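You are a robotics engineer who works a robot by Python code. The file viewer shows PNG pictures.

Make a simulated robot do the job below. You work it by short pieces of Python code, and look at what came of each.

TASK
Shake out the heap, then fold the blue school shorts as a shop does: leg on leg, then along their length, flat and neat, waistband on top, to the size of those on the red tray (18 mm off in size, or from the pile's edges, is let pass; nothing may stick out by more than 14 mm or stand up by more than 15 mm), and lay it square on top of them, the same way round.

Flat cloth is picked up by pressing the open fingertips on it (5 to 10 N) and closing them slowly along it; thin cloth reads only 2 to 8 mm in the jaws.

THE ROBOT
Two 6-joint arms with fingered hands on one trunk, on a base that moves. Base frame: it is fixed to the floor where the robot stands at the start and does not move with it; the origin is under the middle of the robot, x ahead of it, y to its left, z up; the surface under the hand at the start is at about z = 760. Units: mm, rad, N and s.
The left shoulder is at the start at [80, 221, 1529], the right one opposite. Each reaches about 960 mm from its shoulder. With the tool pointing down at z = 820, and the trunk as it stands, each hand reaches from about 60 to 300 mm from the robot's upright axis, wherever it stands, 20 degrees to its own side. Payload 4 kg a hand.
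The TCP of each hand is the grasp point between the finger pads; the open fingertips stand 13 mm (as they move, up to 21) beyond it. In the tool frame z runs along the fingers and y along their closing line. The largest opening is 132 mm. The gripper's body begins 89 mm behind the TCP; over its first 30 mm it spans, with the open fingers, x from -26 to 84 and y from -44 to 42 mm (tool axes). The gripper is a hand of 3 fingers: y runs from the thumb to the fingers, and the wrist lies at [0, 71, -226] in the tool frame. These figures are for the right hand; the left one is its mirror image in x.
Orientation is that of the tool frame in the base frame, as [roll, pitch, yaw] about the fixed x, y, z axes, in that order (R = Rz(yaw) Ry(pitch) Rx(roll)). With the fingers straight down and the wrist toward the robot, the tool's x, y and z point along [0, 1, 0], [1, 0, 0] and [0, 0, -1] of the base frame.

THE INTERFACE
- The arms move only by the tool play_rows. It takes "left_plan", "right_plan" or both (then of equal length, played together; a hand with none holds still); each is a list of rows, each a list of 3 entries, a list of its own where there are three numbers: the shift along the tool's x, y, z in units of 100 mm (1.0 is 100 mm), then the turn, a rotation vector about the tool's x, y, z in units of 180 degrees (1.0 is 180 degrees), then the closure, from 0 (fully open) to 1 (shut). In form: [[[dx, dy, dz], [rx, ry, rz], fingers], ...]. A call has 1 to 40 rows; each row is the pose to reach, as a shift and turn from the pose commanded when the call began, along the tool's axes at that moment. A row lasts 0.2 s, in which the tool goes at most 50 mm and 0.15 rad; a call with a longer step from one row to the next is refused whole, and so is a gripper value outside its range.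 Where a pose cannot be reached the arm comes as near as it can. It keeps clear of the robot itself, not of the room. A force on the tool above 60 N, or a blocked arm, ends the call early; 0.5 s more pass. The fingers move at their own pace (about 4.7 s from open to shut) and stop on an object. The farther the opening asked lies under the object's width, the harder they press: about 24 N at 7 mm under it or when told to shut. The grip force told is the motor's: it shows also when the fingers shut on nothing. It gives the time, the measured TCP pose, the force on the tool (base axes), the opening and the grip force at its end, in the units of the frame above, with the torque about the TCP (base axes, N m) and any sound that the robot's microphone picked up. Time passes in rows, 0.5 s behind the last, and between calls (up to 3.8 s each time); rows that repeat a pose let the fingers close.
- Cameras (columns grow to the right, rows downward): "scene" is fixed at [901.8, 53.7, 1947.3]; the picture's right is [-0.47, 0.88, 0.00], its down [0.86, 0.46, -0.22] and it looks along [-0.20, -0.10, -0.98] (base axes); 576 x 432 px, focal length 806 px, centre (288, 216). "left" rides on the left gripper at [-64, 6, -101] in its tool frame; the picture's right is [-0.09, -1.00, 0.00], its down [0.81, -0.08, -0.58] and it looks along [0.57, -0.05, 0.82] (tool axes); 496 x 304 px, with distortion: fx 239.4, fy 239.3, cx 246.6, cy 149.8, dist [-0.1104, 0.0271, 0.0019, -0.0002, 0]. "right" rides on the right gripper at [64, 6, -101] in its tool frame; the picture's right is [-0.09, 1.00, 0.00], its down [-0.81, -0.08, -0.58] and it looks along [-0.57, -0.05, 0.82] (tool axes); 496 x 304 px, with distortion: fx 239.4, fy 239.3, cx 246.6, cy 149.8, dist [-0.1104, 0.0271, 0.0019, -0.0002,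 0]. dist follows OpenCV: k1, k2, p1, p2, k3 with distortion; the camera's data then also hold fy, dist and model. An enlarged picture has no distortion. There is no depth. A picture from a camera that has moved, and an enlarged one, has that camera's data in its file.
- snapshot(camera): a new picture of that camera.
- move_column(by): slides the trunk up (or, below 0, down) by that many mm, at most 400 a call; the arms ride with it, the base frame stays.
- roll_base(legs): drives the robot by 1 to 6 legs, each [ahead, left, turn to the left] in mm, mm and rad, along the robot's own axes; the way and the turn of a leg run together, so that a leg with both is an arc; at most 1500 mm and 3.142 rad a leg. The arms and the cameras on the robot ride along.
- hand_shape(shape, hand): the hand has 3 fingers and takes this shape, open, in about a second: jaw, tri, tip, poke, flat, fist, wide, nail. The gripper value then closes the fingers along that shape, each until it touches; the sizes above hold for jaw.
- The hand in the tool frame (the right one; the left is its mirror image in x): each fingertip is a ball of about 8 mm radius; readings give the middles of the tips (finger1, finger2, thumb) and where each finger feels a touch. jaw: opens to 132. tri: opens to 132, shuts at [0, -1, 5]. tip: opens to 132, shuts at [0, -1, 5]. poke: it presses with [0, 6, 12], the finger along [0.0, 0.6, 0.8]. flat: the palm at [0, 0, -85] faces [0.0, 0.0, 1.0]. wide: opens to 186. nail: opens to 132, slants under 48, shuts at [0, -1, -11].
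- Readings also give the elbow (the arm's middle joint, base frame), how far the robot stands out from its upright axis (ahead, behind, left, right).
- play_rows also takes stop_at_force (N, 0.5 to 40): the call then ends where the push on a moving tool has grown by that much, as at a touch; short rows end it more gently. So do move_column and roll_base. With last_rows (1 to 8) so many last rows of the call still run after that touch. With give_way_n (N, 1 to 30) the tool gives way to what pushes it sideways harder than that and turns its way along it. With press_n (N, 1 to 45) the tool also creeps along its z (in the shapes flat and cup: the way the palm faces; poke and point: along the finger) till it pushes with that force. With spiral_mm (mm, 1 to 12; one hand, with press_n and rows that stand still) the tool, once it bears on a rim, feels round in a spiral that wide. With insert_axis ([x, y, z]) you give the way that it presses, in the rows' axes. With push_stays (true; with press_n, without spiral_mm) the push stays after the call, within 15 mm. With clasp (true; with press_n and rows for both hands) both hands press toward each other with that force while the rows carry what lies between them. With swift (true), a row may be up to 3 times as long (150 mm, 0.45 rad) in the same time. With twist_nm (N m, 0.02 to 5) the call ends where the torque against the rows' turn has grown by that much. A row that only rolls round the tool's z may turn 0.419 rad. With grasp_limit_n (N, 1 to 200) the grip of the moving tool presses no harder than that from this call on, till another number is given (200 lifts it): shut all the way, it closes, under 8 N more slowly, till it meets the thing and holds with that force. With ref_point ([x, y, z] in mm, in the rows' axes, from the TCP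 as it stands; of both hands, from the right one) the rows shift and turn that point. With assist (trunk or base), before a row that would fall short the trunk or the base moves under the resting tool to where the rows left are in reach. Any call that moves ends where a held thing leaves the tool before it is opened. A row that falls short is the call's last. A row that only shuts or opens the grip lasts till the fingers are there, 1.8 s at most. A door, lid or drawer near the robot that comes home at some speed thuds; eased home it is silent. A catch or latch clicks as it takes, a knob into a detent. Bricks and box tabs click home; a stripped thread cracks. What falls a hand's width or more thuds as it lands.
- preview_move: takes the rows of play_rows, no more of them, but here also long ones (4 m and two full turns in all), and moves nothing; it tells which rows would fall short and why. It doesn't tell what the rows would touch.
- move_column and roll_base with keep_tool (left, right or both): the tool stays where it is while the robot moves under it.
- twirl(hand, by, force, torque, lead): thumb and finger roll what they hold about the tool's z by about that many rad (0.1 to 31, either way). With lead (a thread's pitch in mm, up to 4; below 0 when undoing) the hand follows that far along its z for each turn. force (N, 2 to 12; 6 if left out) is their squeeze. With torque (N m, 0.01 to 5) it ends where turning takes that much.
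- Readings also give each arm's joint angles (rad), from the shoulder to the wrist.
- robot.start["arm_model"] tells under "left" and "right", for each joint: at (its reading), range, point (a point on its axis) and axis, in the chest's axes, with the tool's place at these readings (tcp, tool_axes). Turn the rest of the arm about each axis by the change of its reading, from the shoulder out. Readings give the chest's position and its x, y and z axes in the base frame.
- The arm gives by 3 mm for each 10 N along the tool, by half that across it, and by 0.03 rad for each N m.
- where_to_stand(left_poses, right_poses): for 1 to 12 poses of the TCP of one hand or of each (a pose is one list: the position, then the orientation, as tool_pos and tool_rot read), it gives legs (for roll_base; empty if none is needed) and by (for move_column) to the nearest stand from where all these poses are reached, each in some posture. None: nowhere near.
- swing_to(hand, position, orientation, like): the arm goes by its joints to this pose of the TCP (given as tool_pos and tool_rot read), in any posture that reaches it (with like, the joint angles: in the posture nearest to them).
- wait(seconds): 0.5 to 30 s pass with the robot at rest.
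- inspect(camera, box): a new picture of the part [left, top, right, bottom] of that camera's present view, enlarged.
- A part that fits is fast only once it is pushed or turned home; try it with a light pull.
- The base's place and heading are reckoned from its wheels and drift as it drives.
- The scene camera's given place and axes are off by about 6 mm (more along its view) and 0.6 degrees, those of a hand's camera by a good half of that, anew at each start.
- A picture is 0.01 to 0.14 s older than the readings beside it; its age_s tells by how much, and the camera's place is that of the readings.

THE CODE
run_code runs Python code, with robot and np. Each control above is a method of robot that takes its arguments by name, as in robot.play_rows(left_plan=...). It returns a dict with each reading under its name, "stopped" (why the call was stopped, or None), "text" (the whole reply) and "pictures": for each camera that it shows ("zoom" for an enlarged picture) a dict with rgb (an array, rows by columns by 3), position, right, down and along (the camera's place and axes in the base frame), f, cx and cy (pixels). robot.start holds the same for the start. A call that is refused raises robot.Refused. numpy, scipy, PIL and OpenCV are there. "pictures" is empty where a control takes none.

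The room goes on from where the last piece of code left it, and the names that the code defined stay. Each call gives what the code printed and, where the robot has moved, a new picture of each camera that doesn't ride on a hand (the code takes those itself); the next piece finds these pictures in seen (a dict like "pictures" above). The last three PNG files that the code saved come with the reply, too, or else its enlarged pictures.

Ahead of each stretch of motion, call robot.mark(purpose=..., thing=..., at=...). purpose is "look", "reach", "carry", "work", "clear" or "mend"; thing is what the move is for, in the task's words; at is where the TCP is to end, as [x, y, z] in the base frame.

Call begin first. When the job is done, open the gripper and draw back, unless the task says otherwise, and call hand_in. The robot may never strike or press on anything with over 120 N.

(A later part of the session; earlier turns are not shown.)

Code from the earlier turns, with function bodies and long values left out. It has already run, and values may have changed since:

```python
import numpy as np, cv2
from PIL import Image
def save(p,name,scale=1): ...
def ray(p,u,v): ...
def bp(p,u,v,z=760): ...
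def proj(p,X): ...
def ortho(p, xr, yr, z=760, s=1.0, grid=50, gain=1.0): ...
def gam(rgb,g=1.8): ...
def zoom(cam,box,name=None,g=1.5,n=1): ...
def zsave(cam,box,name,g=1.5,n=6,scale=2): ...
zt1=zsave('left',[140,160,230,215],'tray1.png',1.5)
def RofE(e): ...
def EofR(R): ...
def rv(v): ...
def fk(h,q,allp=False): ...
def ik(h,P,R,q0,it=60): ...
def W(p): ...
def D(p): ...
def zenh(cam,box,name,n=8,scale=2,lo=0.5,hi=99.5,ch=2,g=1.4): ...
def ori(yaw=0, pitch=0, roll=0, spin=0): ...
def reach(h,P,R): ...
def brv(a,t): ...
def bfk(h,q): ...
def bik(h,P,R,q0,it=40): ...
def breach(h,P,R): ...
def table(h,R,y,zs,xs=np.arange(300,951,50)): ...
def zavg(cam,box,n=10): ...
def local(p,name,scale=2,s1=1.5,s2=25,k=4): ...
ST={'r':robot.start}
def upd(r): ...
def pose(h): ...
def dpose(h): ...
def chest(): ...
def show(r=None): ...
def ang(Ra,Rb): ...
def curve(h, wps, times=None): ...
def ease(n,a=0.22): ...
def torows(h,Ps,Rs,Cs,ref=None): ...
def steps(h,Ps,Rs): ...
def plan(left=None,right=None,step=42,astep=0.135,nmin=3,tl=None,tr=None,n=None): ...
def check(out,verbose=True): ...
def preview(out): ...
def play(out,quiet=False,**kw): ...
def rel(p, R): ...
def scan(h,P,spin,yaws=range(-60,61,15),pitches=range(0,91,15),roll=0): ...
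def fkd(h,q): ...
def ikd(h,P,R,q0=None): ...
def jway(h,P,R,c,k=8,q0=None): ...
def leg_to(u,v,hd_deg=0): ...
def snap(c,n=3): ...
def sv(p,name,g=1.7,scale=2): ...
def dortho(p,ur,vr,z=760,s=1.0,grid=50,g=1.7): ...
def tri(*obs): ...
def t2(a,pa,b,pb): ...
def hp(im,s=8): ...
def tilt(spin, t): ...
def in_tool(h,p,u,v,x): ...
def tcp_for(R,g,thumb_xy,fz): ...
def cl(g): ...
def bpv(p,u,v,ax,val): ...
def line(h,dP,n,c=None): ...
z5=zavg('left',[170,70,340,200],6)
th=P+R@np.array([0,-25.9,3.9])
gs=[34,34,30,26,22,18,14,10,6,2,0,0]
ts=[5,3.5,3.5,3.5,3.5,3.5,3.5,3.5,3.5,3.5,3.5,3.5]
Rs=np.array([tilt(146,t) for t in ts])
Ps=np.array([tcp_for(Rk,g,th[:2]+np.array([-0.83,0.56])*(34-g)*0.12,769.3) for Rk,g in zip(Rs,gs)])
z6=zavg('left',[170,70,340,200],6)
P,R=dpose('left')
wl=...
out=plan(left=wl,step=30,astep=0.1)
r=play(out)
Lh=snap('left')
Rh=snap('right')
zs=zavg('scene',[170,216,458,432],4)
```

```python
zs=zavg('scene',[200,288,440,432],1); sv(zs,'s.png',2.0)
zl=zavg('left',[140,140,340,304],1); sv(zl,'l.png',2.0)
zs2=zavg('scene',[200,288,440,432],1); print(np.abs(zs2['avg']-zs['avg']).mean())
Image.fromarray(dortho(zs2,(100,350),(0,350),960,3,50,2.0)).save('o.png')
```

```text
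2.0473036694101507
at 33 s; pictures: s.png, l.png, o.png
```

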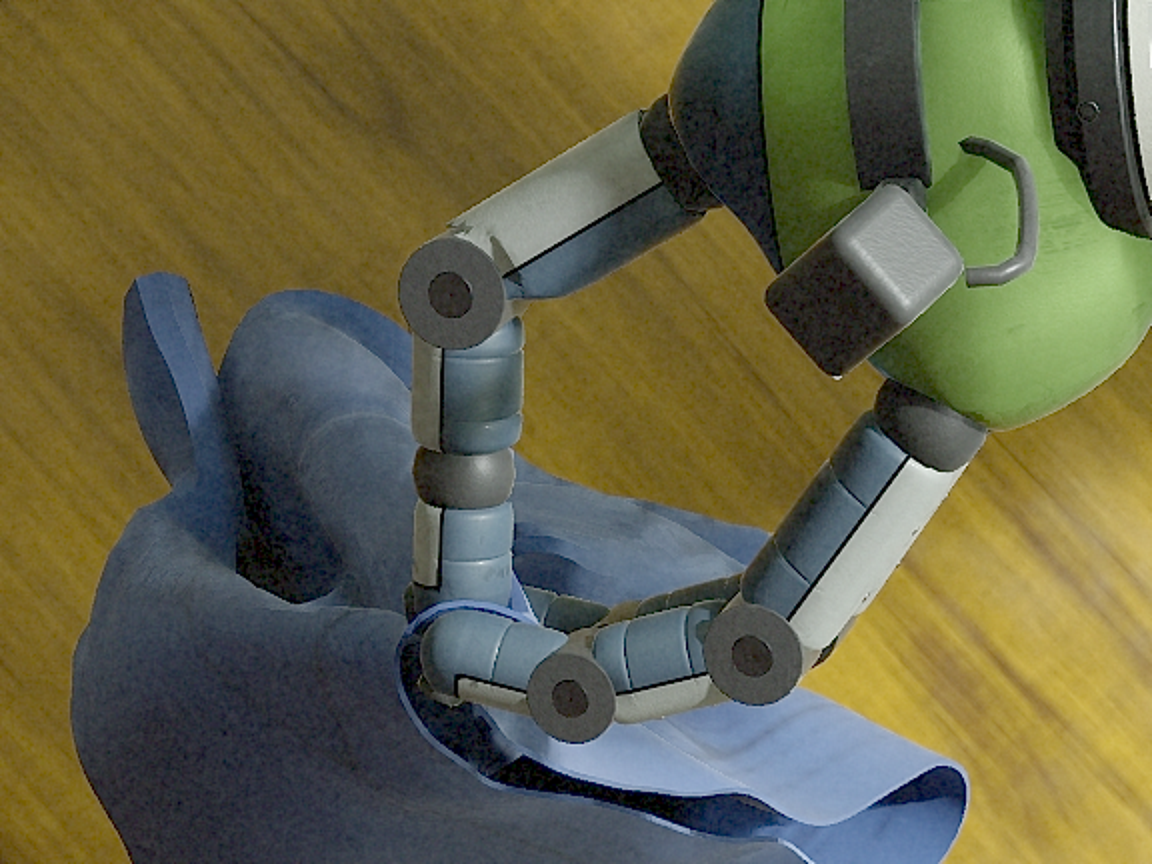

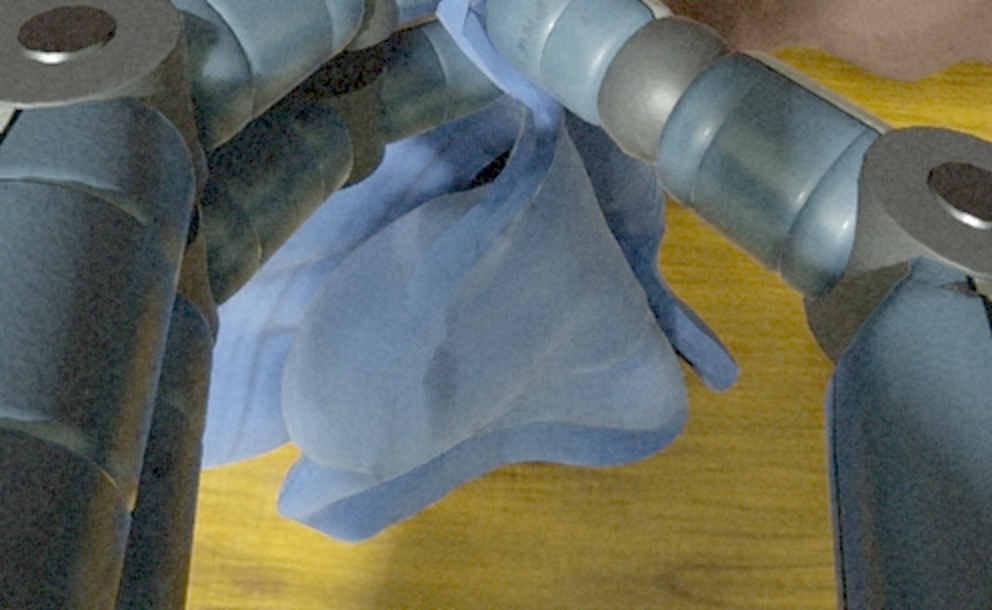

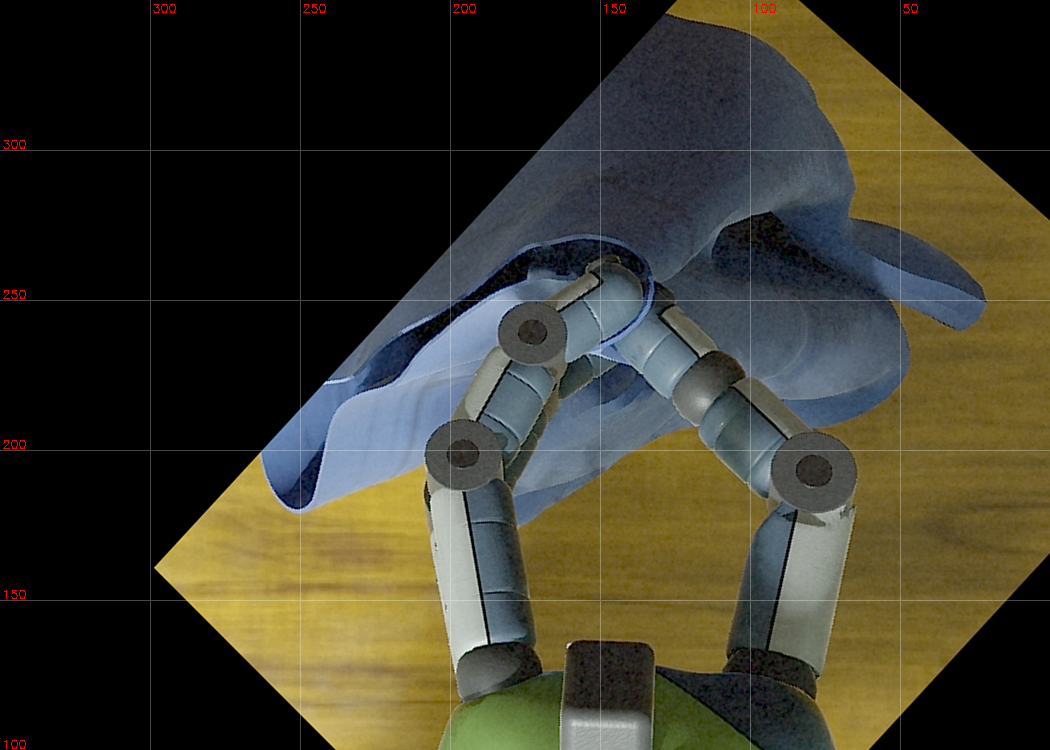

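```python
def seg_d(a,b,c,d):
    t=np.linspace(0,1,25); A=a+np.outer(t,b-a); B=c+np.outer(t,d-c); return np.linalg.norm(A[:,None]-B[None],axis=2).min()
def caps(h,q):
    cp,C=chest(); p,r,pts,ax=fk(h,q,True); f=lambda x:D(C@x+cp); sx=-1 if h=='left' else 1
    T=lambda v:f(p+r@np.array(v,float))
    return [('upper',f(pts[1]),f(pts[2]),62),('fore',f(pts[2]),f(pts[4]),55),('wrist',f(pts[4]),T([0,30,-165]),50),('palm',T([0,20,-150]),T([0,0,-115]),44),
            ('cam',T([sx*66,6,-105]),T([sx*66,6,-130]),22),('fing',T([0,40,-90]),T([0,50,-50]),26),('fing2',T([0,50,-50]),T([0,10,5]),22),('th',T([0,-40,-90]),T([0,-50,-50]),15),('th2',T([0,-50,-50]),T([0,-10,5]),12)]
def clear(ql,qr):
    return min((round(seg_d(a[1],a[2],b[1],b[2])-a[3]-b[3]),a[0],b[0]) for a in caps('left',ql) for b in caps('right',qr))
def clearpath(res):
    n=len(next(iter(res.values()))); ql=res.get('left',[ST['r']['left_joint angles']]*n); qr=res.get('right',[ST['r']['right_joint angles']]*n)
    c=[clear(np.array(a),np.array(b)) for a,b in zip(ql,qr)]; print('arm gap',min(c),'at',c.index(min(c)),'end',c[-1])
for LP,yl in (([345,110,1275],32),([345,140,1275],40),([345,160,1275],50)):
    ql,e,m=ikd('left',LP,ori(spin=90,pitch=65,yaw=yl)); print('L',LP,round(e,1),m.min().round(2),ql.round(2))
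    for RP,p,y in (([125,110,1060],70,15),([125,110,1060],70,25),([235,150,1025],70,15),([235,150,1025],70,25)):
        qr,e,m=ikd('right',RP,ori(spin=-90,pitch=p,yaw=y)); print('   R',RP,p,y,round(e,1),m.min().round(2),qr.round(2),clear(ql,qr))
```

```text
L [345, 110, 1275] 0.0 0.55 [-0.56  0.53  0.    2.01 -0.35 -1.34  2.07]
   R [125, 110, 1060] 70 15 0.0 0.24 [-0.63 -0.39  0.    2.32  0.53 -0.71  1.29] (-6, 'fore', 'cam')
   R [125, 110, 1060] 70 25 0.0 0.25 [-0.46 -0.38  0.    2.31  0.88 -0.93  0.96] (9, 'fore', 'cam')
   R [235, 150, 1025] 70 15 0.0 0.59 [-0.53 -0.1   0.    1.97  0.69 -0.72  1.12] (42, 'fore', 'fore')
   R [235, 150, 1025] 70 25 0.0 0.61 [-0.42 -0.08  0.    1.95  0.95 -0.92  0.87] (68, 'fore', 'wrist')
L [345, 140, 1275] 0.0 0.58 [-0.55  0.54  0.    1.99 -0.47 -1.35  2.14]
   R [125, 110, 1060] 70 15 0.0 0.24 [-0.63 -0.39  0.    2.32  0.53 -0.71  1.29] (-5, 'fore', 'cam')
   R [125, 110, 1060] 70 25 0.0 0.25 [-0.46 -0.38  0.    2.31  0.88 -0.93  0.96] (9, 'fore', 'cam')
   R [235, 150, 1025] 70 15 0.0 0.59 [-0.53 -0.1   0.    1.97  0.69 -0.72  1.12] (42, 'fore', 'fore')
   R [235, 150, 1025] 70 25 0.0 0.61 [-0.42 -0.08  0.    1.95  0.95 -0.92  0.87] (66, 'fore', 'wrist')
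L [345, 160, 1275] 0.0 0.63 [-0.55  0.58  0.    1.91 -0.64 -1.38  2.25]
   R [125, 110, 1060] 70 15 0.0 0.24 [-0.63 -0.39  0.    2.32  0.53 -0.71  1.29] (-12, 'fore', 'cam')
   R [125, 110, 1060] 70 25 0.0 0.25 [-0.46 -0.38  0.    2.31  0.88 -0.93  0.96] (2, 'fore', 'cam')
   R [235, 150, 1025] 70 15 0.0 0.59 [-0.53 -0.1   0.    1.97  0.69 -0.72  1.12] (36, 'fore', 'fore')
   R [235, 150, 1025] 70 25 0.0 0.61 [-0.42 -0.08  0.    1.95  0.95 -0.92  0.87] (59, 'fore', 'wrist')
at 33 s; pictures: none, as the robot has not moved
```

```python
res=[]
for psi in (30,45,60,70):
  for lv in (100,160,220,280):
    for lp in (50,65):
      LP=np.array([345,lv,1275.]); ql,e,ml=ikd('left',LP,ori(spin=90,pitch=lp,yaw=psi))
      if e>1: continue
      a=np.radians(125+psi); C2=LP+[122*np.cos(a),122*np.sin(a),-250]
      for ry in (psi-17,psi-30):
        RRk=ori(spin=-90,pitch=75,yaw=ry); pre=C2-110*RRk[:,2]+[0,0,-15]
        q1,e1,m1=ikd('right',pre,RRk); q2,e2,m2=ikd('right',C2,RRk,q1)
        if max(e1,e2)>1: continue
        res.append((min(clear(ql,q1)[0],clear(ql,q2)[0]),psi,lv,lp,ry,round(min(ml.min(),m1.min(),m2.min()),2),C2.round()))
for x in sorted(res,key=lambda x:-x[0])[:16]: print(x)
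```

```text
(118, 70, 100, 50, 53, np.float64(0.07), array([ 227.,   68., 1025.]))
(102, 70, 100, 50, 40, np.float64(0.31), array([ 227.,   68., 1025.]))
(98, 70, 160, 50, 53, np.float64(0.24), array([ 227.,  128., 1025.]))
(97, 60, 100, 50, 43, np.float64(0.36), array([ 223.,   89., 1025.]))
(96, 70, 100, 65, 53, np.float64(0.07), array([ 227.,   68., 1025.]))
(82, 70, 100, 65, 40, np.float64(0.36), array([ 227.,   68., 1025.]))
(81, 70, 160, 50, 40, np.float64(0.39), array([ 227.,  128., 1025.]))
(81, 70, 160, 65, 53, np.float64(0.24), array([ 227.,  128., 1025.]))
(81, 70, 220, 50, 53, np.float64(0.38), array([ 227.,  188., 1025.]))
(79, 60, 100, 65, 43, np.float64(0.36), array([ 223.,   89., 1025.]))
(78, 60, 160, 50, 43, np.float64(0.41), array([ 223.,  149., 1025.]))
(71, 60, 100, 50, 30, np.float64(0.34), array([ 223.,   89., 1025.]))
(68, 70, 220, 65, 53, np.float64(0.41), array([ 227.,  188., 1025.]))
(65, 70, 280, 50, 53, np.float64(0.38), array([ 227.,  248., 1025.]))
(60, 70, 160, 65, 40, np.float64(0.43), array([ 227.,  128., 1025.]))
(59, 60, 160, 65, 43, np.float64(0.46), array([ 223.,  149., 1025.]))
at 33 s; pictures: none, as the robot has not moved
```

```python
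LP=np.array([345,100,1275.]); RLh=ori(spin=90,pitch=54,yaw=65)
RRk=ori(spin=-90,pitch=75,yaw=38); pre=np.array([225,79,1025.])-135*RRk[:,2]+[0,0,-25]; print(pre)
out=plan(left=[([305,130,1270],ori(spin=90,pitch=60,yaw=28),1),(LP,RLh,1)],right=[([125,-105,970],ori(spin=-90,pitch=62,yaw=14),cl(70)),(pre,RRk,cl(64))],astep=0.07,step=25)
res=check(out); clearpath(res); print(robot.preview_move(**{h+'_plan':torows(h,*o) for h,o in out.items()})['text'])
```

```text
[ 122.24340833   -1.2822481  1034.94057109]
left rows 21 max err 0.0 min margin 0.11 at 0 end q [-0.64  0.81  0.    1.58 -0.82 -1.55  2.6 ] max dq 0.10
right rows 21 max err 0.0 min margin 0.37 at 9 end q [ 0.19 -0.37  0.    2.18  1.37 -1.61  0.4 ] max dq 0.06
arm gap (102, 'fore', 'cam') at 20 end (102, 'fore', 'cam')
right hand would fall short: row 6, 7, 8, 9, 10, 11, 12, 13, 14, 15, 16, 17, 18, 19, 20, 21 (row 6: the arm would meet the robot's body; short by 6.0 mm and 0.035 rad; another posture of the arm reaches the last pose; with assist the robot looks for a place from which the rows are in reach)
left fingertips at the last pose, as now bent (base frame): [[961.0, -9.0, 1282.0], [950.0, -17.0, 1263.0], [962.0, -22.0, 1274.0]]
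right fingertips at the last pose, as now bent (base frame): [[738.0, -84.0, 1045.0], [732.0, -86.0, 1022.0], [703.0, 6.0, 1034.0]]
at 33 s; pictures: scene
```

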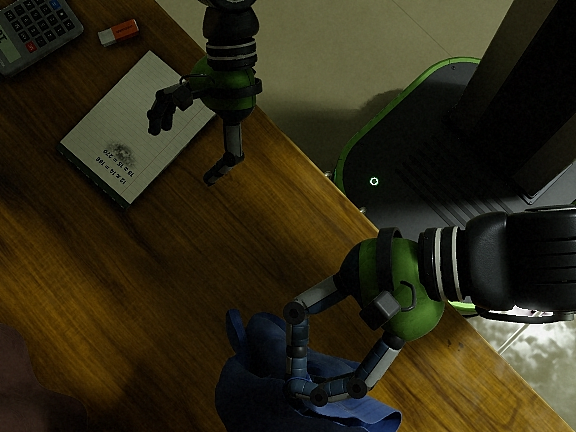

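```python
print(res['right'][:8].round(2))
LP=np.array([360,105,1275.]); pre=np.array([240,84,1025.])-120*RRk[:,2]+[0,0,-25]; print(pre)
out=plan(left=[([312,132,1270],ori(spin=90,pitch=60,yaw=28),1),(LP,RLh,1)],right=jway('right',pre,RRk,cl(64)),astep=0.07,step=25)
res=check(out); clearpath(res); print(robot.preview_move(**{h+'_plan':torows(h,*o) for h,o in out.items()})['text']); print(out['right'][0][::3].round())
```

```text
[[ 0.38 -0.31  0.    2.13  0.91 -1.48  0.98]
 [ 0.39 -0.32  0.    2.14  0.92 -1.48  0.96]
 [ 0.39 -0.34  0.    2.15  0.94 -1.48  0.93]
 [ 0.4  -0.36  0.    2.16  0.97 -1.47  0.88]
 [ 0.4  -0.39  0.    2.17  1.01 -1.47  0.82]
 [ 0.41 -0.41  0.    2.18  1.04 -1.47  0.76]
 [ 0.41 -0.43  0.    2.19  1.08 -1.46  0.7 ]
 [ 0.4  -0.45  0.    2.19  1.11 -1.46  0.65]]
[ 148.6608074    12.63800169 1031.05828541]
left rows 21 max err 0.0 min margin 0.11 at 0 end q [-0.62  0.83  0.    1.54 -0.8  -1.53  2.61] max dq 0.10
right rows 21 max err 0.0 min margin 0.44 at 0 end q [ 0.12 -0.31  0.    2.12  1.36 -1.54  0.42] max dq 0.03
arm gap (101, 'fore', 'cam') at 20 end (101, 'fore', 'cam')
every row is in reach
left fingertips at the last pose, as now bent (base frame): [[977.0, -9.0, 1282.0], [966.0, -18.0, 1263.0], [977.0, -23.0, 1274.0]]
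right fingertips at the last pose, as now bent (base frame): [[768.0, -79.0, 1041.0], [762.0, -81.0, 1018.0], [733.0, 11.0, 1030.0]]
[[ 154. -171.  925.]
 [ 159. -152.  933.]
 [ 164. -117.  949.]
 [ 166.  -82.  967.]
 [ 164.  -48.  988.]
 [ 157.  -15. 1010.]
 [ 150.    8. 1028.]]
at 33 s; pictures: scene
```

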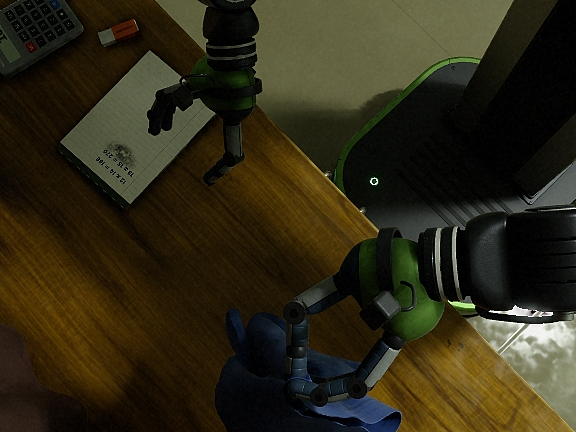

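```python
robot.mark(purpose='reach',thing='other waistband corner of the blue school shorts',at=list(map(float,W([240,84,1025]))))
r=play(out)
Rh=snap('right',1); sv(Rh,'r.png',1.8)
Lh=snap('left',1); sv(Lh,'l.png',2.0)
zs=zavg('scene',[150,252,390,432],1); sv(zs,'s.png',2.0)
```

```text
t 37.9 stopped None chest [-318.   71. 1413.] base [318.1, 172.7, -0.322]
  left desk [ 359.3  104.  1274. ] z [ 0.34  0.73 -0.59] y [-0.91  0.42  0.  ] F [ 0.7 -0.7  0. ] gap 6.6 grip 24.3 q [-0.63  0.82  0.    1.57 -0.81 -1.54  2.6 ]
  right desk [ 148.7   12.4 1031. ] z [ 0.76  0.6  -0.26] y [ 0.62 -0.79 -0.  ] F [-3.4  0.6 -4.6] gap 64.4 grip 0.1 q [ 0.13 -0.32  0.    2.13  1.36 -1.54  0.42]
   left joints allow a turn about the tool's z of [0.873, -0.349]
   right joints allow a turn about the tool's z of [1.92, -3.665]
at 39 s; pictures: scene, r.png, l.png, s.png
```

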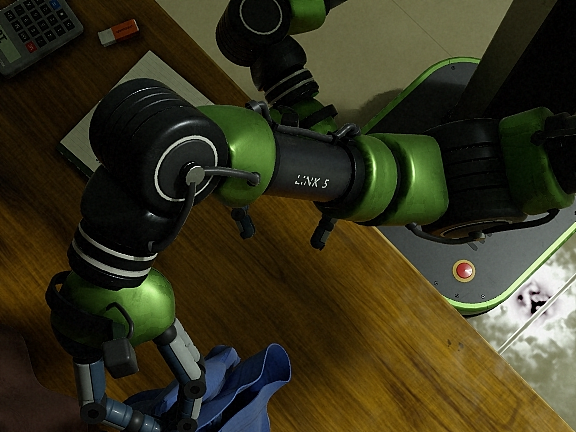

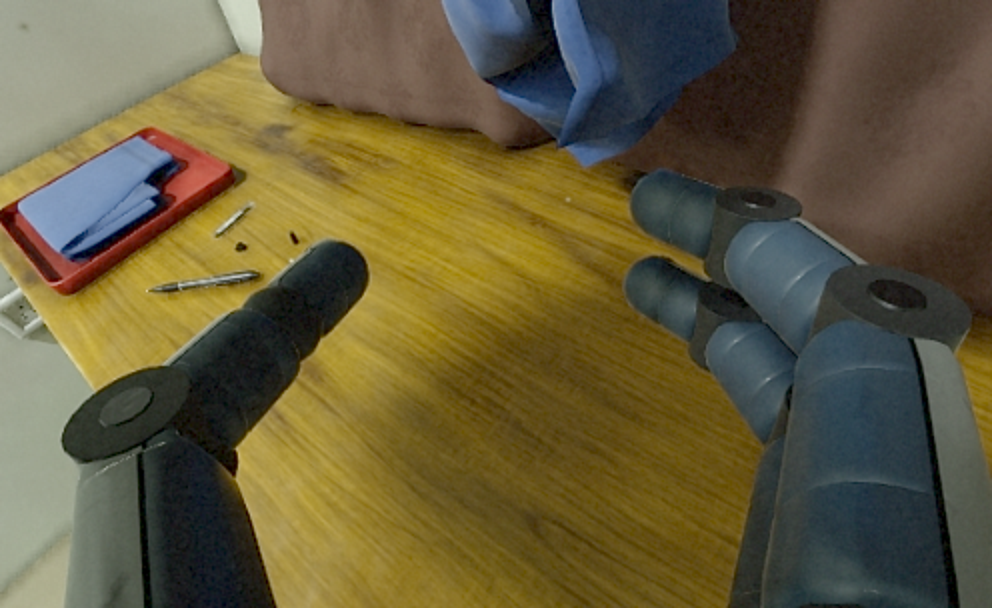

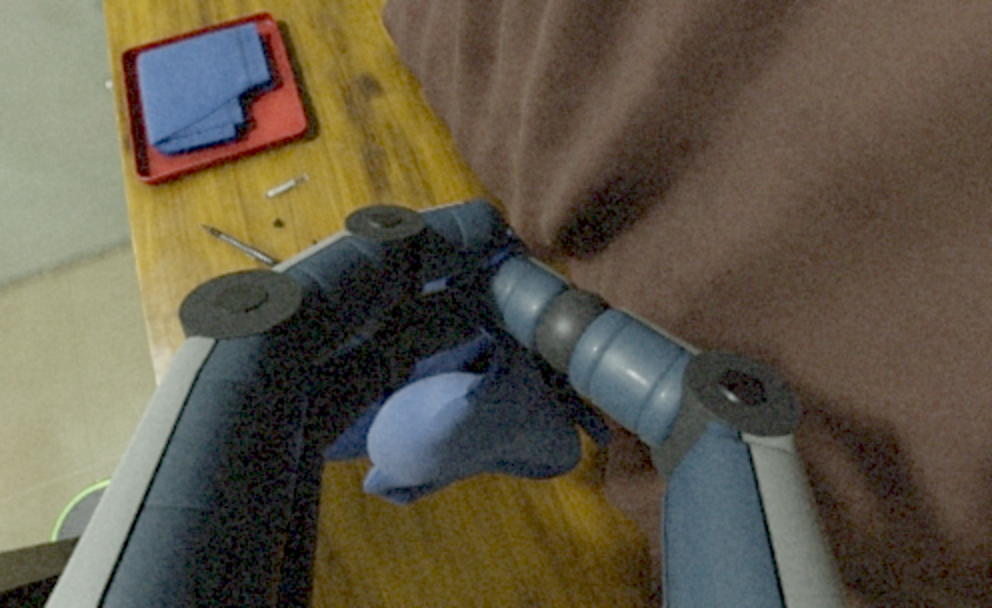

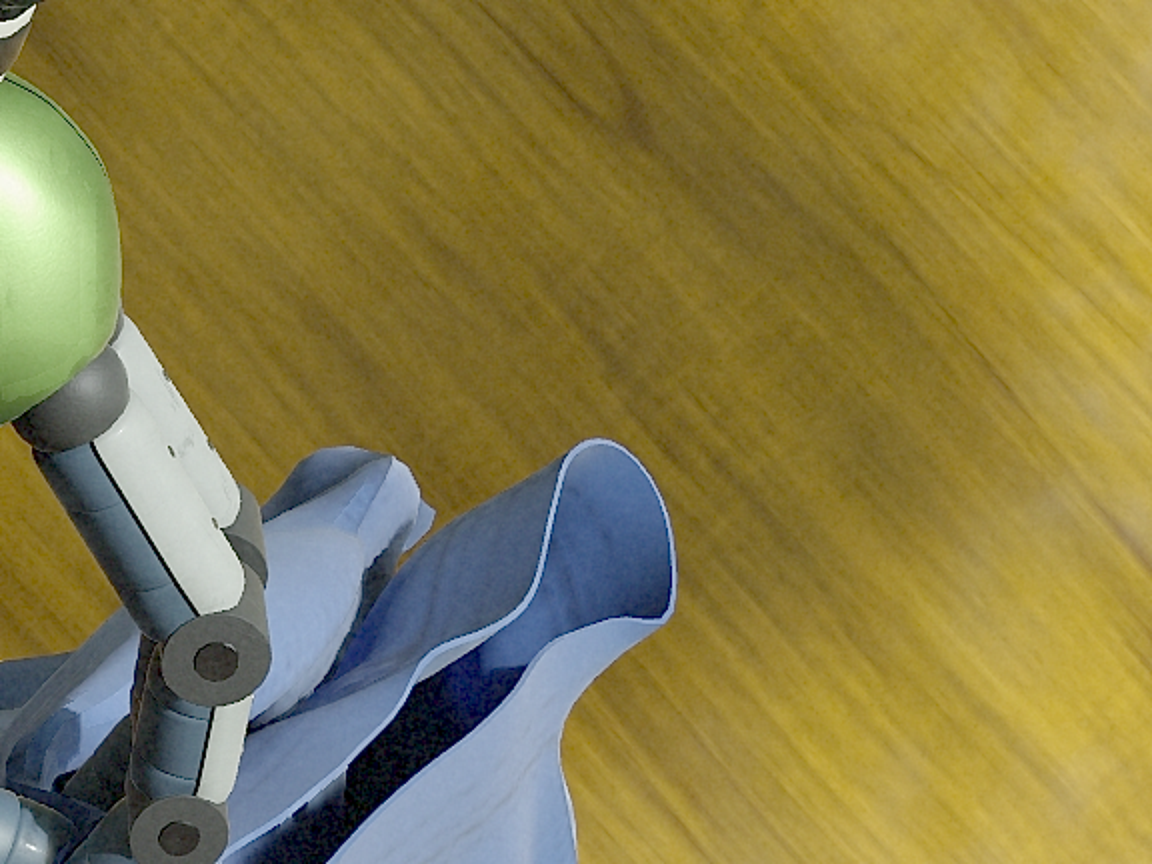

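```python
tA=zavg('left',[50,0,170,100],8); sv(tA,'tA.png',1.5)
tB=zavg('right',[0,55,130,155],8); sv(tB,'tB.png',1.5)
Rh=snap('right',1); zs=zavg('scene',[150,252,390,432],1)
zr=zavg('right',[210,0,380,104],1); sv(zr,'zr.png',1.8)
for uv in [(600,440),(668,618),(520,610)]:
    X=[D(bp(zs,uv[0]/2,uv[1]/2,z)) for z in (1000,1040,1080,1120)]
    print(uv,[x.round() for x in X],[round(np.linalg.norm(x-dpose('left')[0])) for x in X],[proj(Rh,W(x))[0].round() for x in X])
```

```text
(600, 440) [array([ 236.,   93., 1000.]), array([ 237.,   95., 1040.]), array([ 239.,   98., 1080.]), array([ 240.,  100., 1120.])] [301, 264, 229, 195] [array([[236.,  69.]]), array([[229.,  26.]]), array([[220., -29.]]), array([[ 208., -102.]])]
(668, 618) [array([ 253.,  135., 1000.]), array([ 253.,  136., 1040.]), array([ 254.,  136., 1080.]), array([ 254.,  137., 1120.])] [296, 259, 223, 189] [array([[215.,  52.]]), array([[207.,  13.]]), array([[197., -36.]]), array([[185., -98.]])]
(520, 610) [array([ 277.,  110., 1000.]), array([ 277.,  111., 1040.]), array([ 277.,  113., 1080.]), array([ 276.,  115., 1120.])] [286, 248, 211, 175] [array([[248.,  47.]]), array([[242.,   7.]]), array([[236., -41.]]), array([[ 227., -104.]])]
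at 39 s; pictures: tA.png, tB.png, zr.png
```

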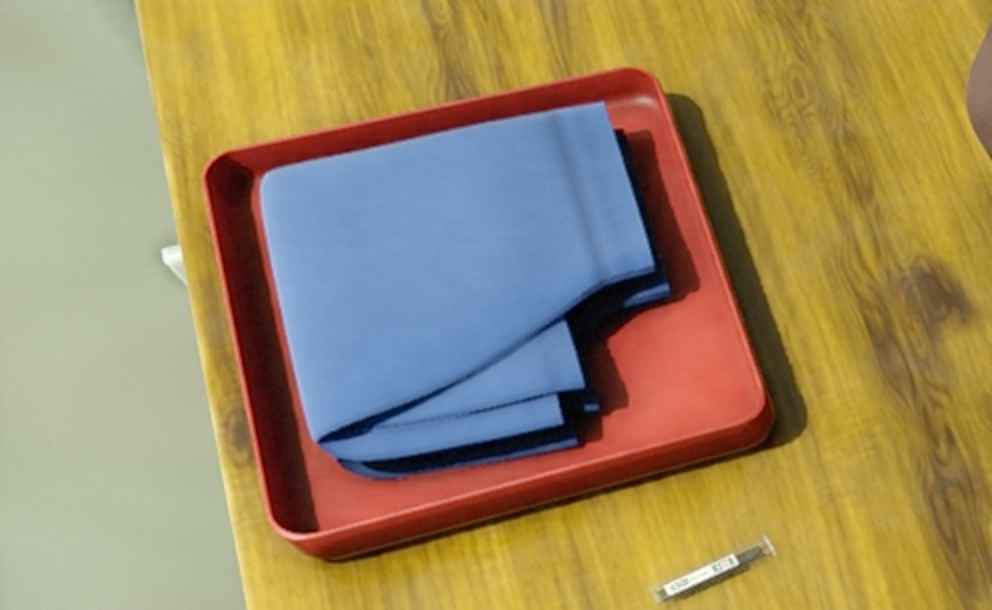

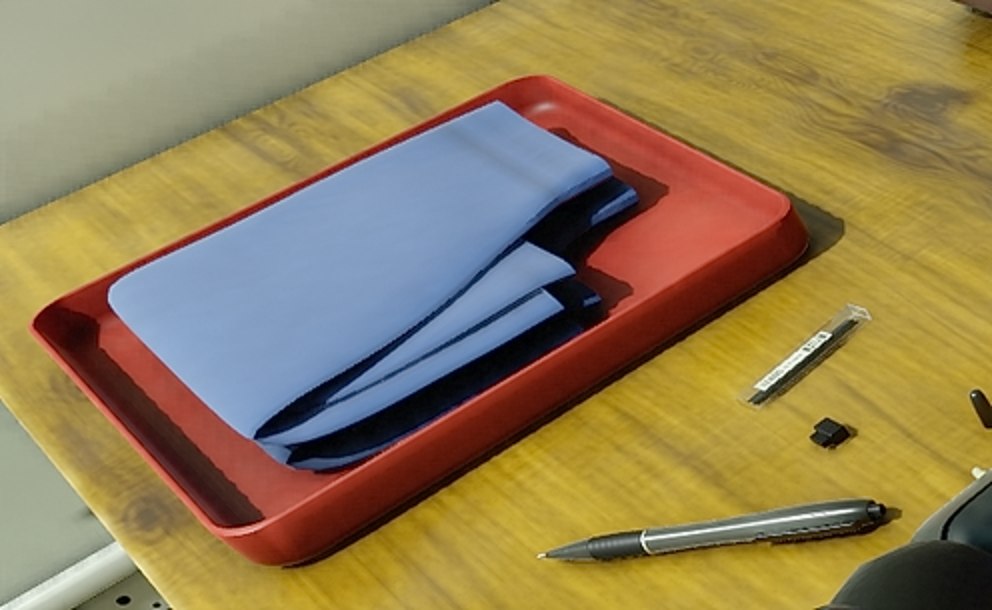

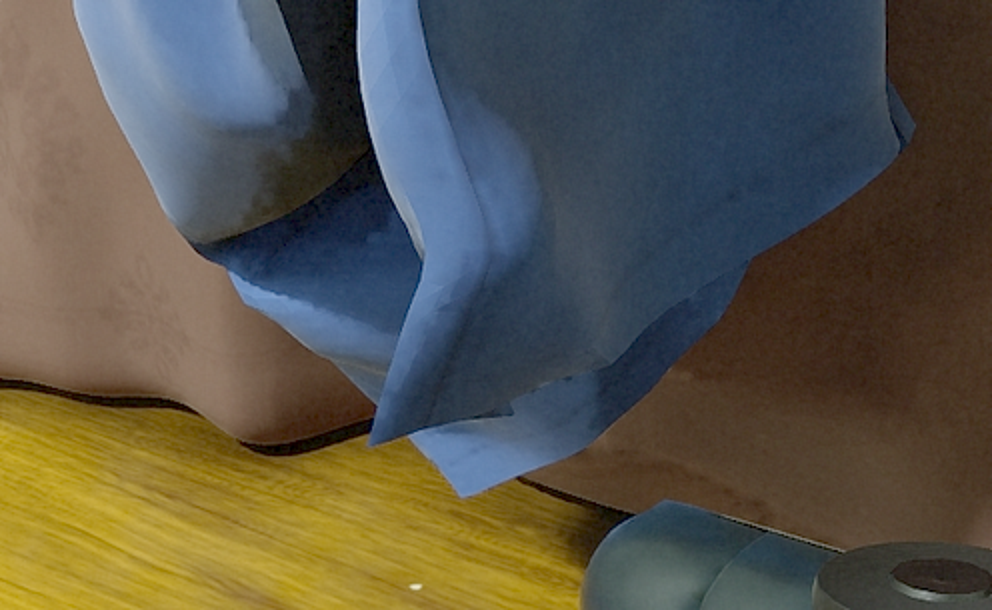

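```python
def t3(*o): return tri(*[(p,u/2,v/2) for p,(u,v) in o])
for nm,a,b,c in [('waist centre',(605,102),(499,101),(80,472)),('waist outer',(653,268),(610,165),(150,197)),('fold right',(316,441),(254,438),(858,580)),('leg1',(584,386),(575,270),(381,165)),('leg2',(562,422),(562,308),(462,155)),('low waist',(669,290),(637,195),(195,145))]:
    print(nm,t3((tA,a),(tB,b)),t3((tA,a),(tB,b),(zt1,c)))
Image.fromarray(dortho(tA,(0,360),(540,900),800,2.5,50,1.5)).save('o.png')
RRk=ori(spin=-90,pitch=88,yaw=34)
out=plan(right=[([160,38,1068],RRk,cl(70))],step=20,astep=0.07); res=check(out); clearpath(res); print(robot.preview_move(**{h+'_plan':torows(h,*o) for h,o in out.items()})['text'])
```

```text
waist centre (array([258.5, 833.3, 796.1]), [0.6, 0.6]) (array([259.6, 827.1, 797.7]), [3.1, 1.7, 4.1])
waist outer (array([256.2, 699.6, 798.5]), [0.3, 0.3]) (array([256.6, 697.6, 797.5]), [2.3, 1.5, 3.8])
fold right (array([ 66.3, 641.4, 796.3]), [0.6, 0.6]) (array([ 67.9, 637.8, 796.9]), [2.7, 1.1, 3.7])
leg1 (array([202.2, 635.6, 793.8]), [0.4, 0.4]) (array([202.8, 632.6, 794.1]), [2.3, 1.1, 3.3])
leg2 (array([185.2, 619.3, 790. ]), [0.4, 0.4]) (array([186.2, 615. , 791.4]), [2.5, 1.4, 3.5])
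low waist (array([258.6, 701.6, 779.2]), [0.5, 0.5]) (array([259.3, 696.8, 780.2]), [2.9, 1.4, 4.1])
right rows 5 max err 0.0 min margin 0.45 at 0 end q [ 0.   -0.34  0.    2.11  1.49 -1.3   0.23] max dq 0.06
arm gap (73, 'fore', 'cam') at 4 end (73, 'fore', 'cam')
every row is in reach
right fingertips at the last pose, as now bent (base frame): [[779.0, -53.0, 1080.0], [778.0, -53.0, 1056.0], [757.0, 25.0, 1068.0]]
at 39 s; pictures: scene, o.png
```

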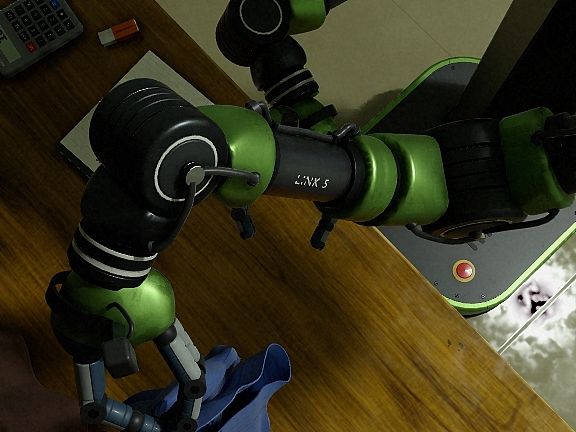

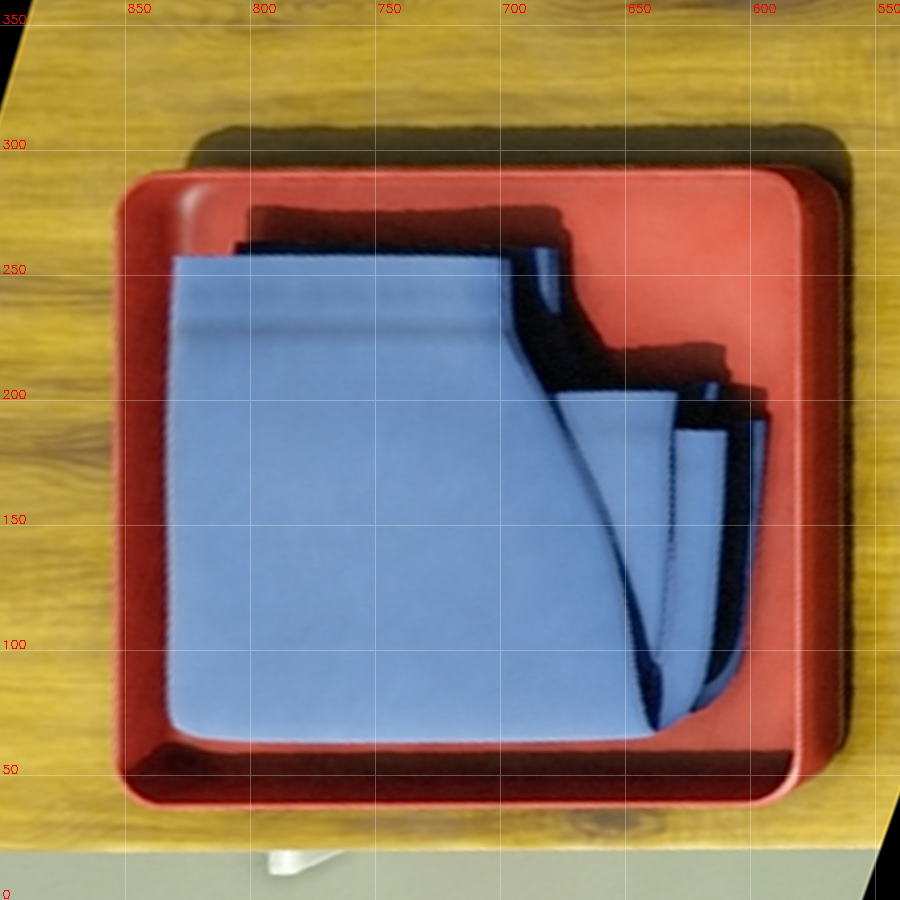

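```python
r=play(out)
Rh=snap('right',1); sv(Rh,'r.png',1.8)
zs=zavg('scene',[190,300,350,420],1); sv(zs,'s.png',2.0)
```

```text
t 41.0 stopped None chest [-318.   71. 1413.] base [318.1, 172.7, -0.322]
  left desk [ 359.2  104.2 1273.9] z [ 0.34  0.73 -0.59] y [-0.91  0.42  0.  ] F [ 0.4 -1.4  0.2] gap 6.6 grip 24.0 q [-0.63  0.82  0.    1.57 -0.81 -1.54  2.59]
  right desk [ 160.1   38.9 1068.1] z [ 0.83  0.56 -0.03] y [ 0.56 -0.83  0.  ] F [-3.5  1.  -4.4] gap 68.6 grip 0.0 q [ 0.   -0.35  0.    2.12  1.48 -1.3   0.23]
   right joints allow a turn about the tool's z of [1.571, -4.189]
at 41 s; pictures: scene, r.png, s.png
```

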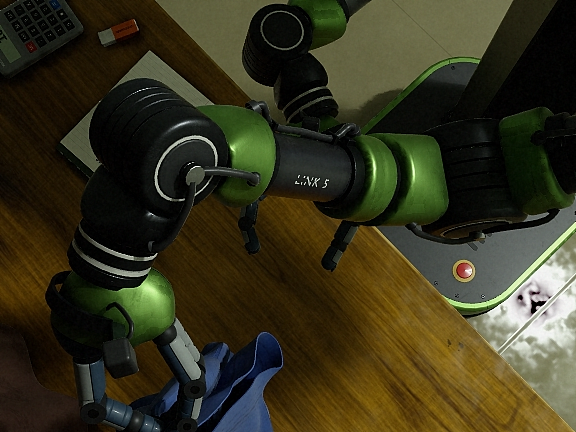

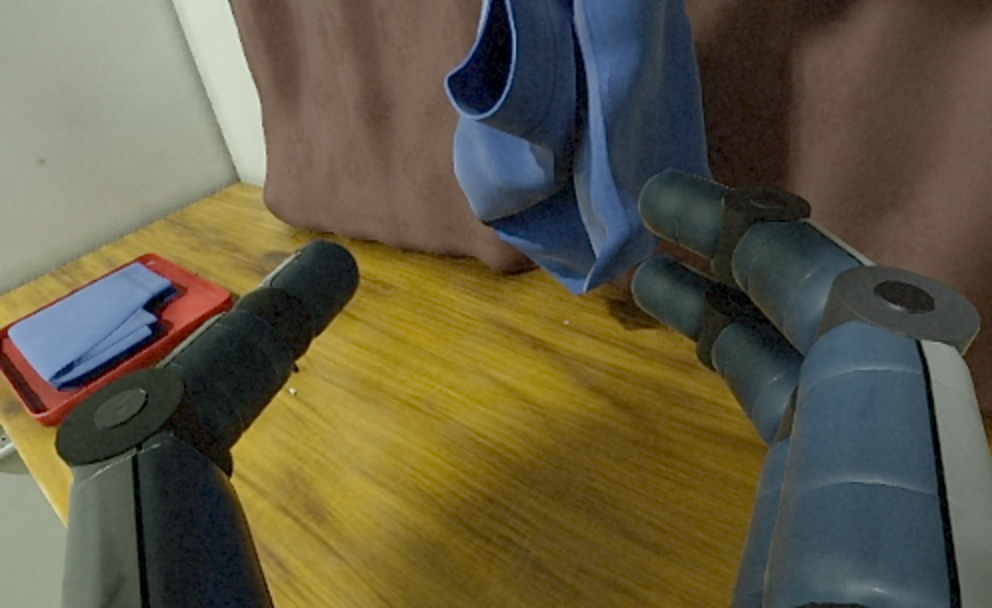

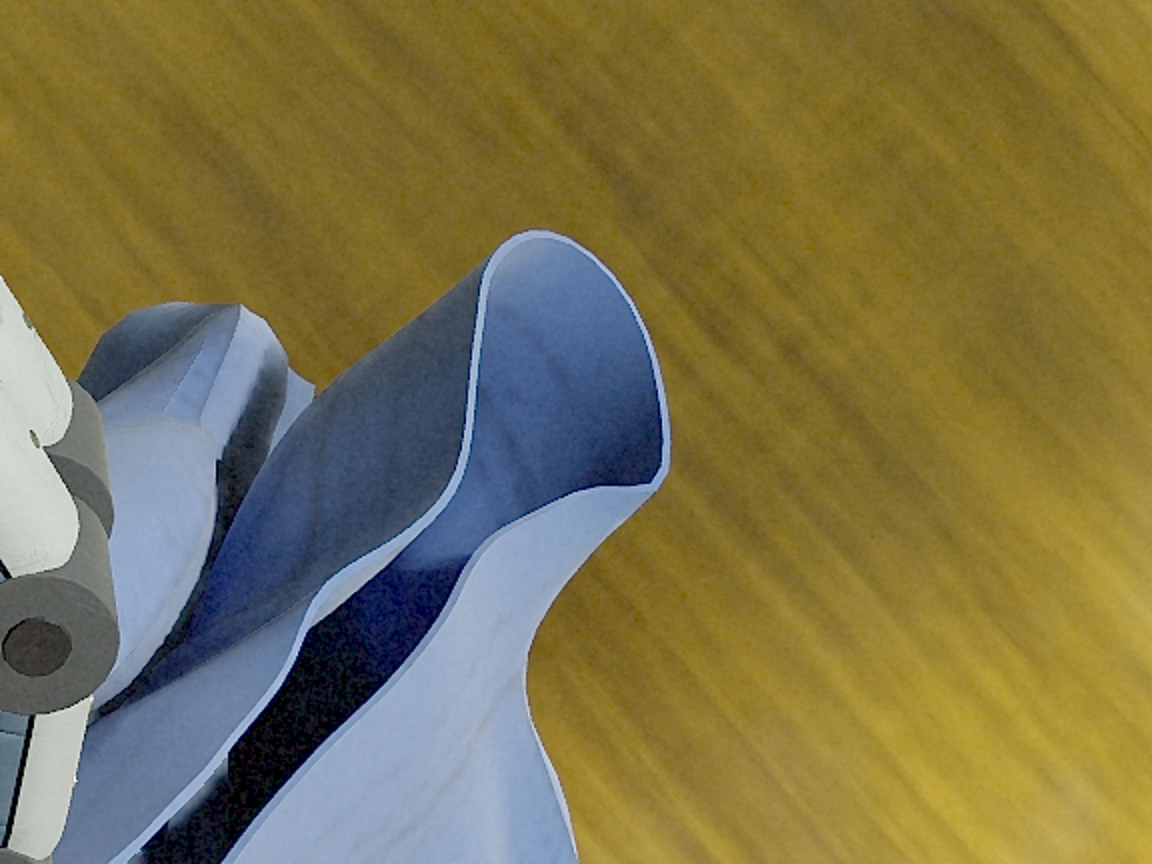

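```python
zr=zavg('right',[190,0,310,100],1); zs=zavg('scene',[215,315,311,387],1); 
zr=zavg('right',[190,0,310,100],3); sv(zr,'zr.png',1.8); zs=zavg('scene',[215,315,311,387],3); sv(zs,'s.png',2.0)
local(zr,'zrl.png',2,1.0,10,6)
```

```text
at 41 s; pictures: zr.png, s.png, zrl.png
```

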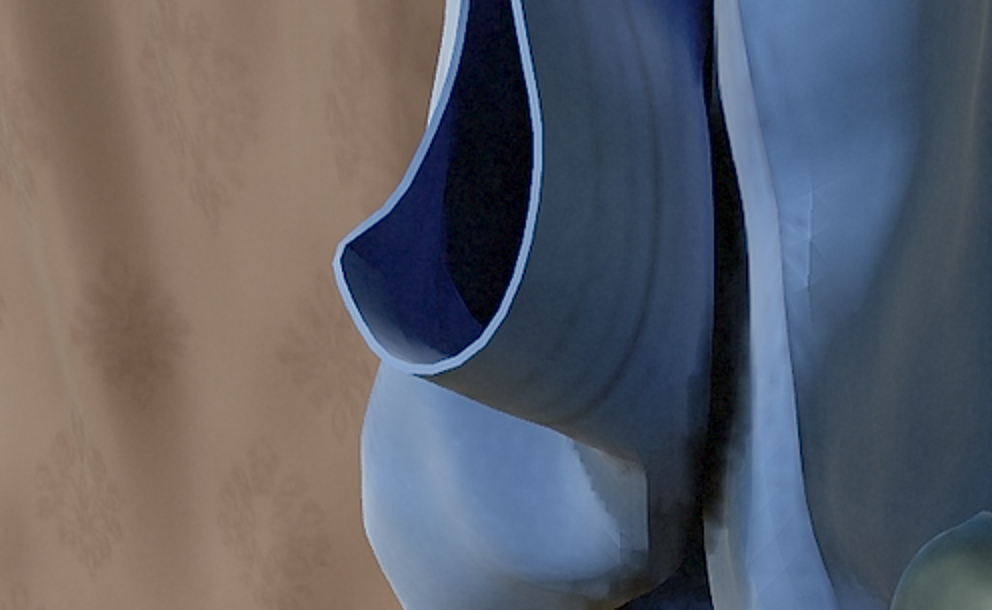

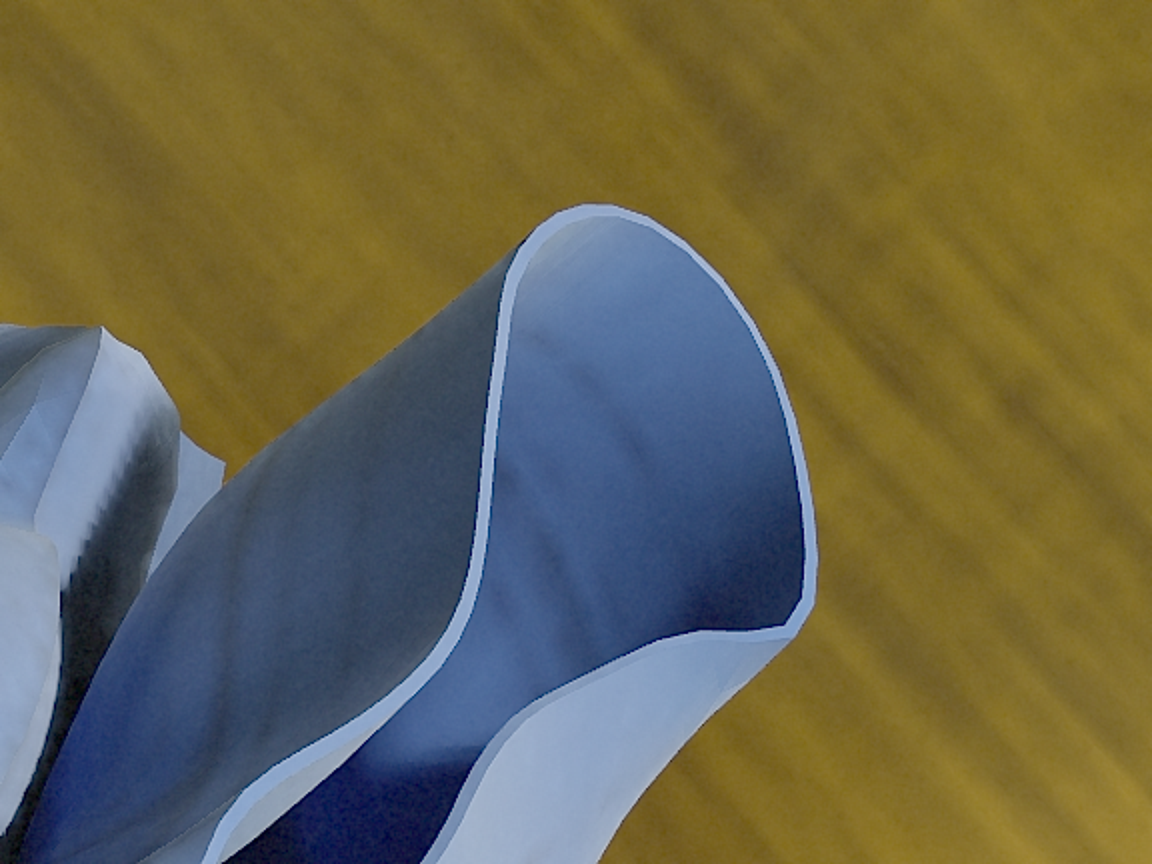

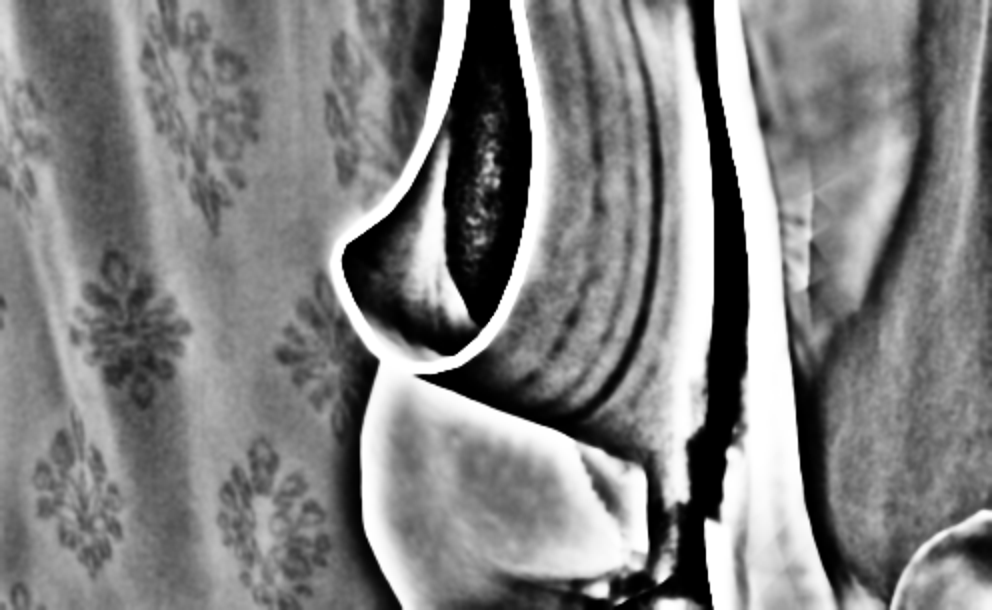

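```python
sc_now=snap('scene',2)
P,R=dpose('right'); tips=[P+R@np.array(t) for t in ST['r']['right_fingertips']]; print(np.round(tips,1),proj(sc_now,[W(t) for t in tips])[0].round(1))
P,R=dpose('left'); ltips=[P+R@np.array(t) for t in ST['r']['left_fingertips']]; print(np.round(ltips,1),proj(sc_now,[W(t) for t in ltips])[0].round(1))
zf=zavg('scene',[225,195,375,290],3); im=gam(zf['avg'],2).copy(); im=cv2.resize(im,None,fx=2,fy=2,interpolation=cv2.INTER_CUBIC)
for t in tips:
    uv,zz=proj(zf,W(t)); cv2.circle(im,tuple((uv[0]*2).round().astype(int).tolist()),int(2*8.5*zf['f']/zz[0]),(255,0,0),1); print(uv*2)
Image.fromarray(im).save('f.png')
zg=zavg('scene',[70,360,230,432],3); im=gam(zg['avg'],2).copy(); im=cv2.resize(im,None,fx=2,fy=2,interpolation=cv2.INTER_CUBIC)
for t in ltips:
    uv,zz=proj(zg,W(t)); cv2.circle(im,tuple((uv[0]*2).round().astype(int).tolist()),int(2*8.5*zg['f']/zz[0]),(255,0,0),1); print(uv*2)
Image.fromarray(im).save('g.png')
```

```text
[[ 188.     7.6 1080.1]
 [ 186.9    6.7 1056.1]
 [ 138.8   77.4 1067.9]] [[253.6 250.7]
 [254.6 253.3]
 [329.6 268.7]]
[[ 359.   114.7 1282.5]
 [ 350.6  102.6 1262.8]
 [ 363.2  103.2 1273.8]] [[173.7 446.2]
 [175.1 426.4]
 [161.8 438.4]]
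[[219.50483958 495.18255022]]
[[227.45854773 514.99107664]]
[[803.43692699 633.20110598]]
[[746.77477514 966.0765003 ]]
[[756.86843479 823.49584114]]
[[661.16072101 909.8346405 ]]
at 41 s; pictures: f.png, g.png
```

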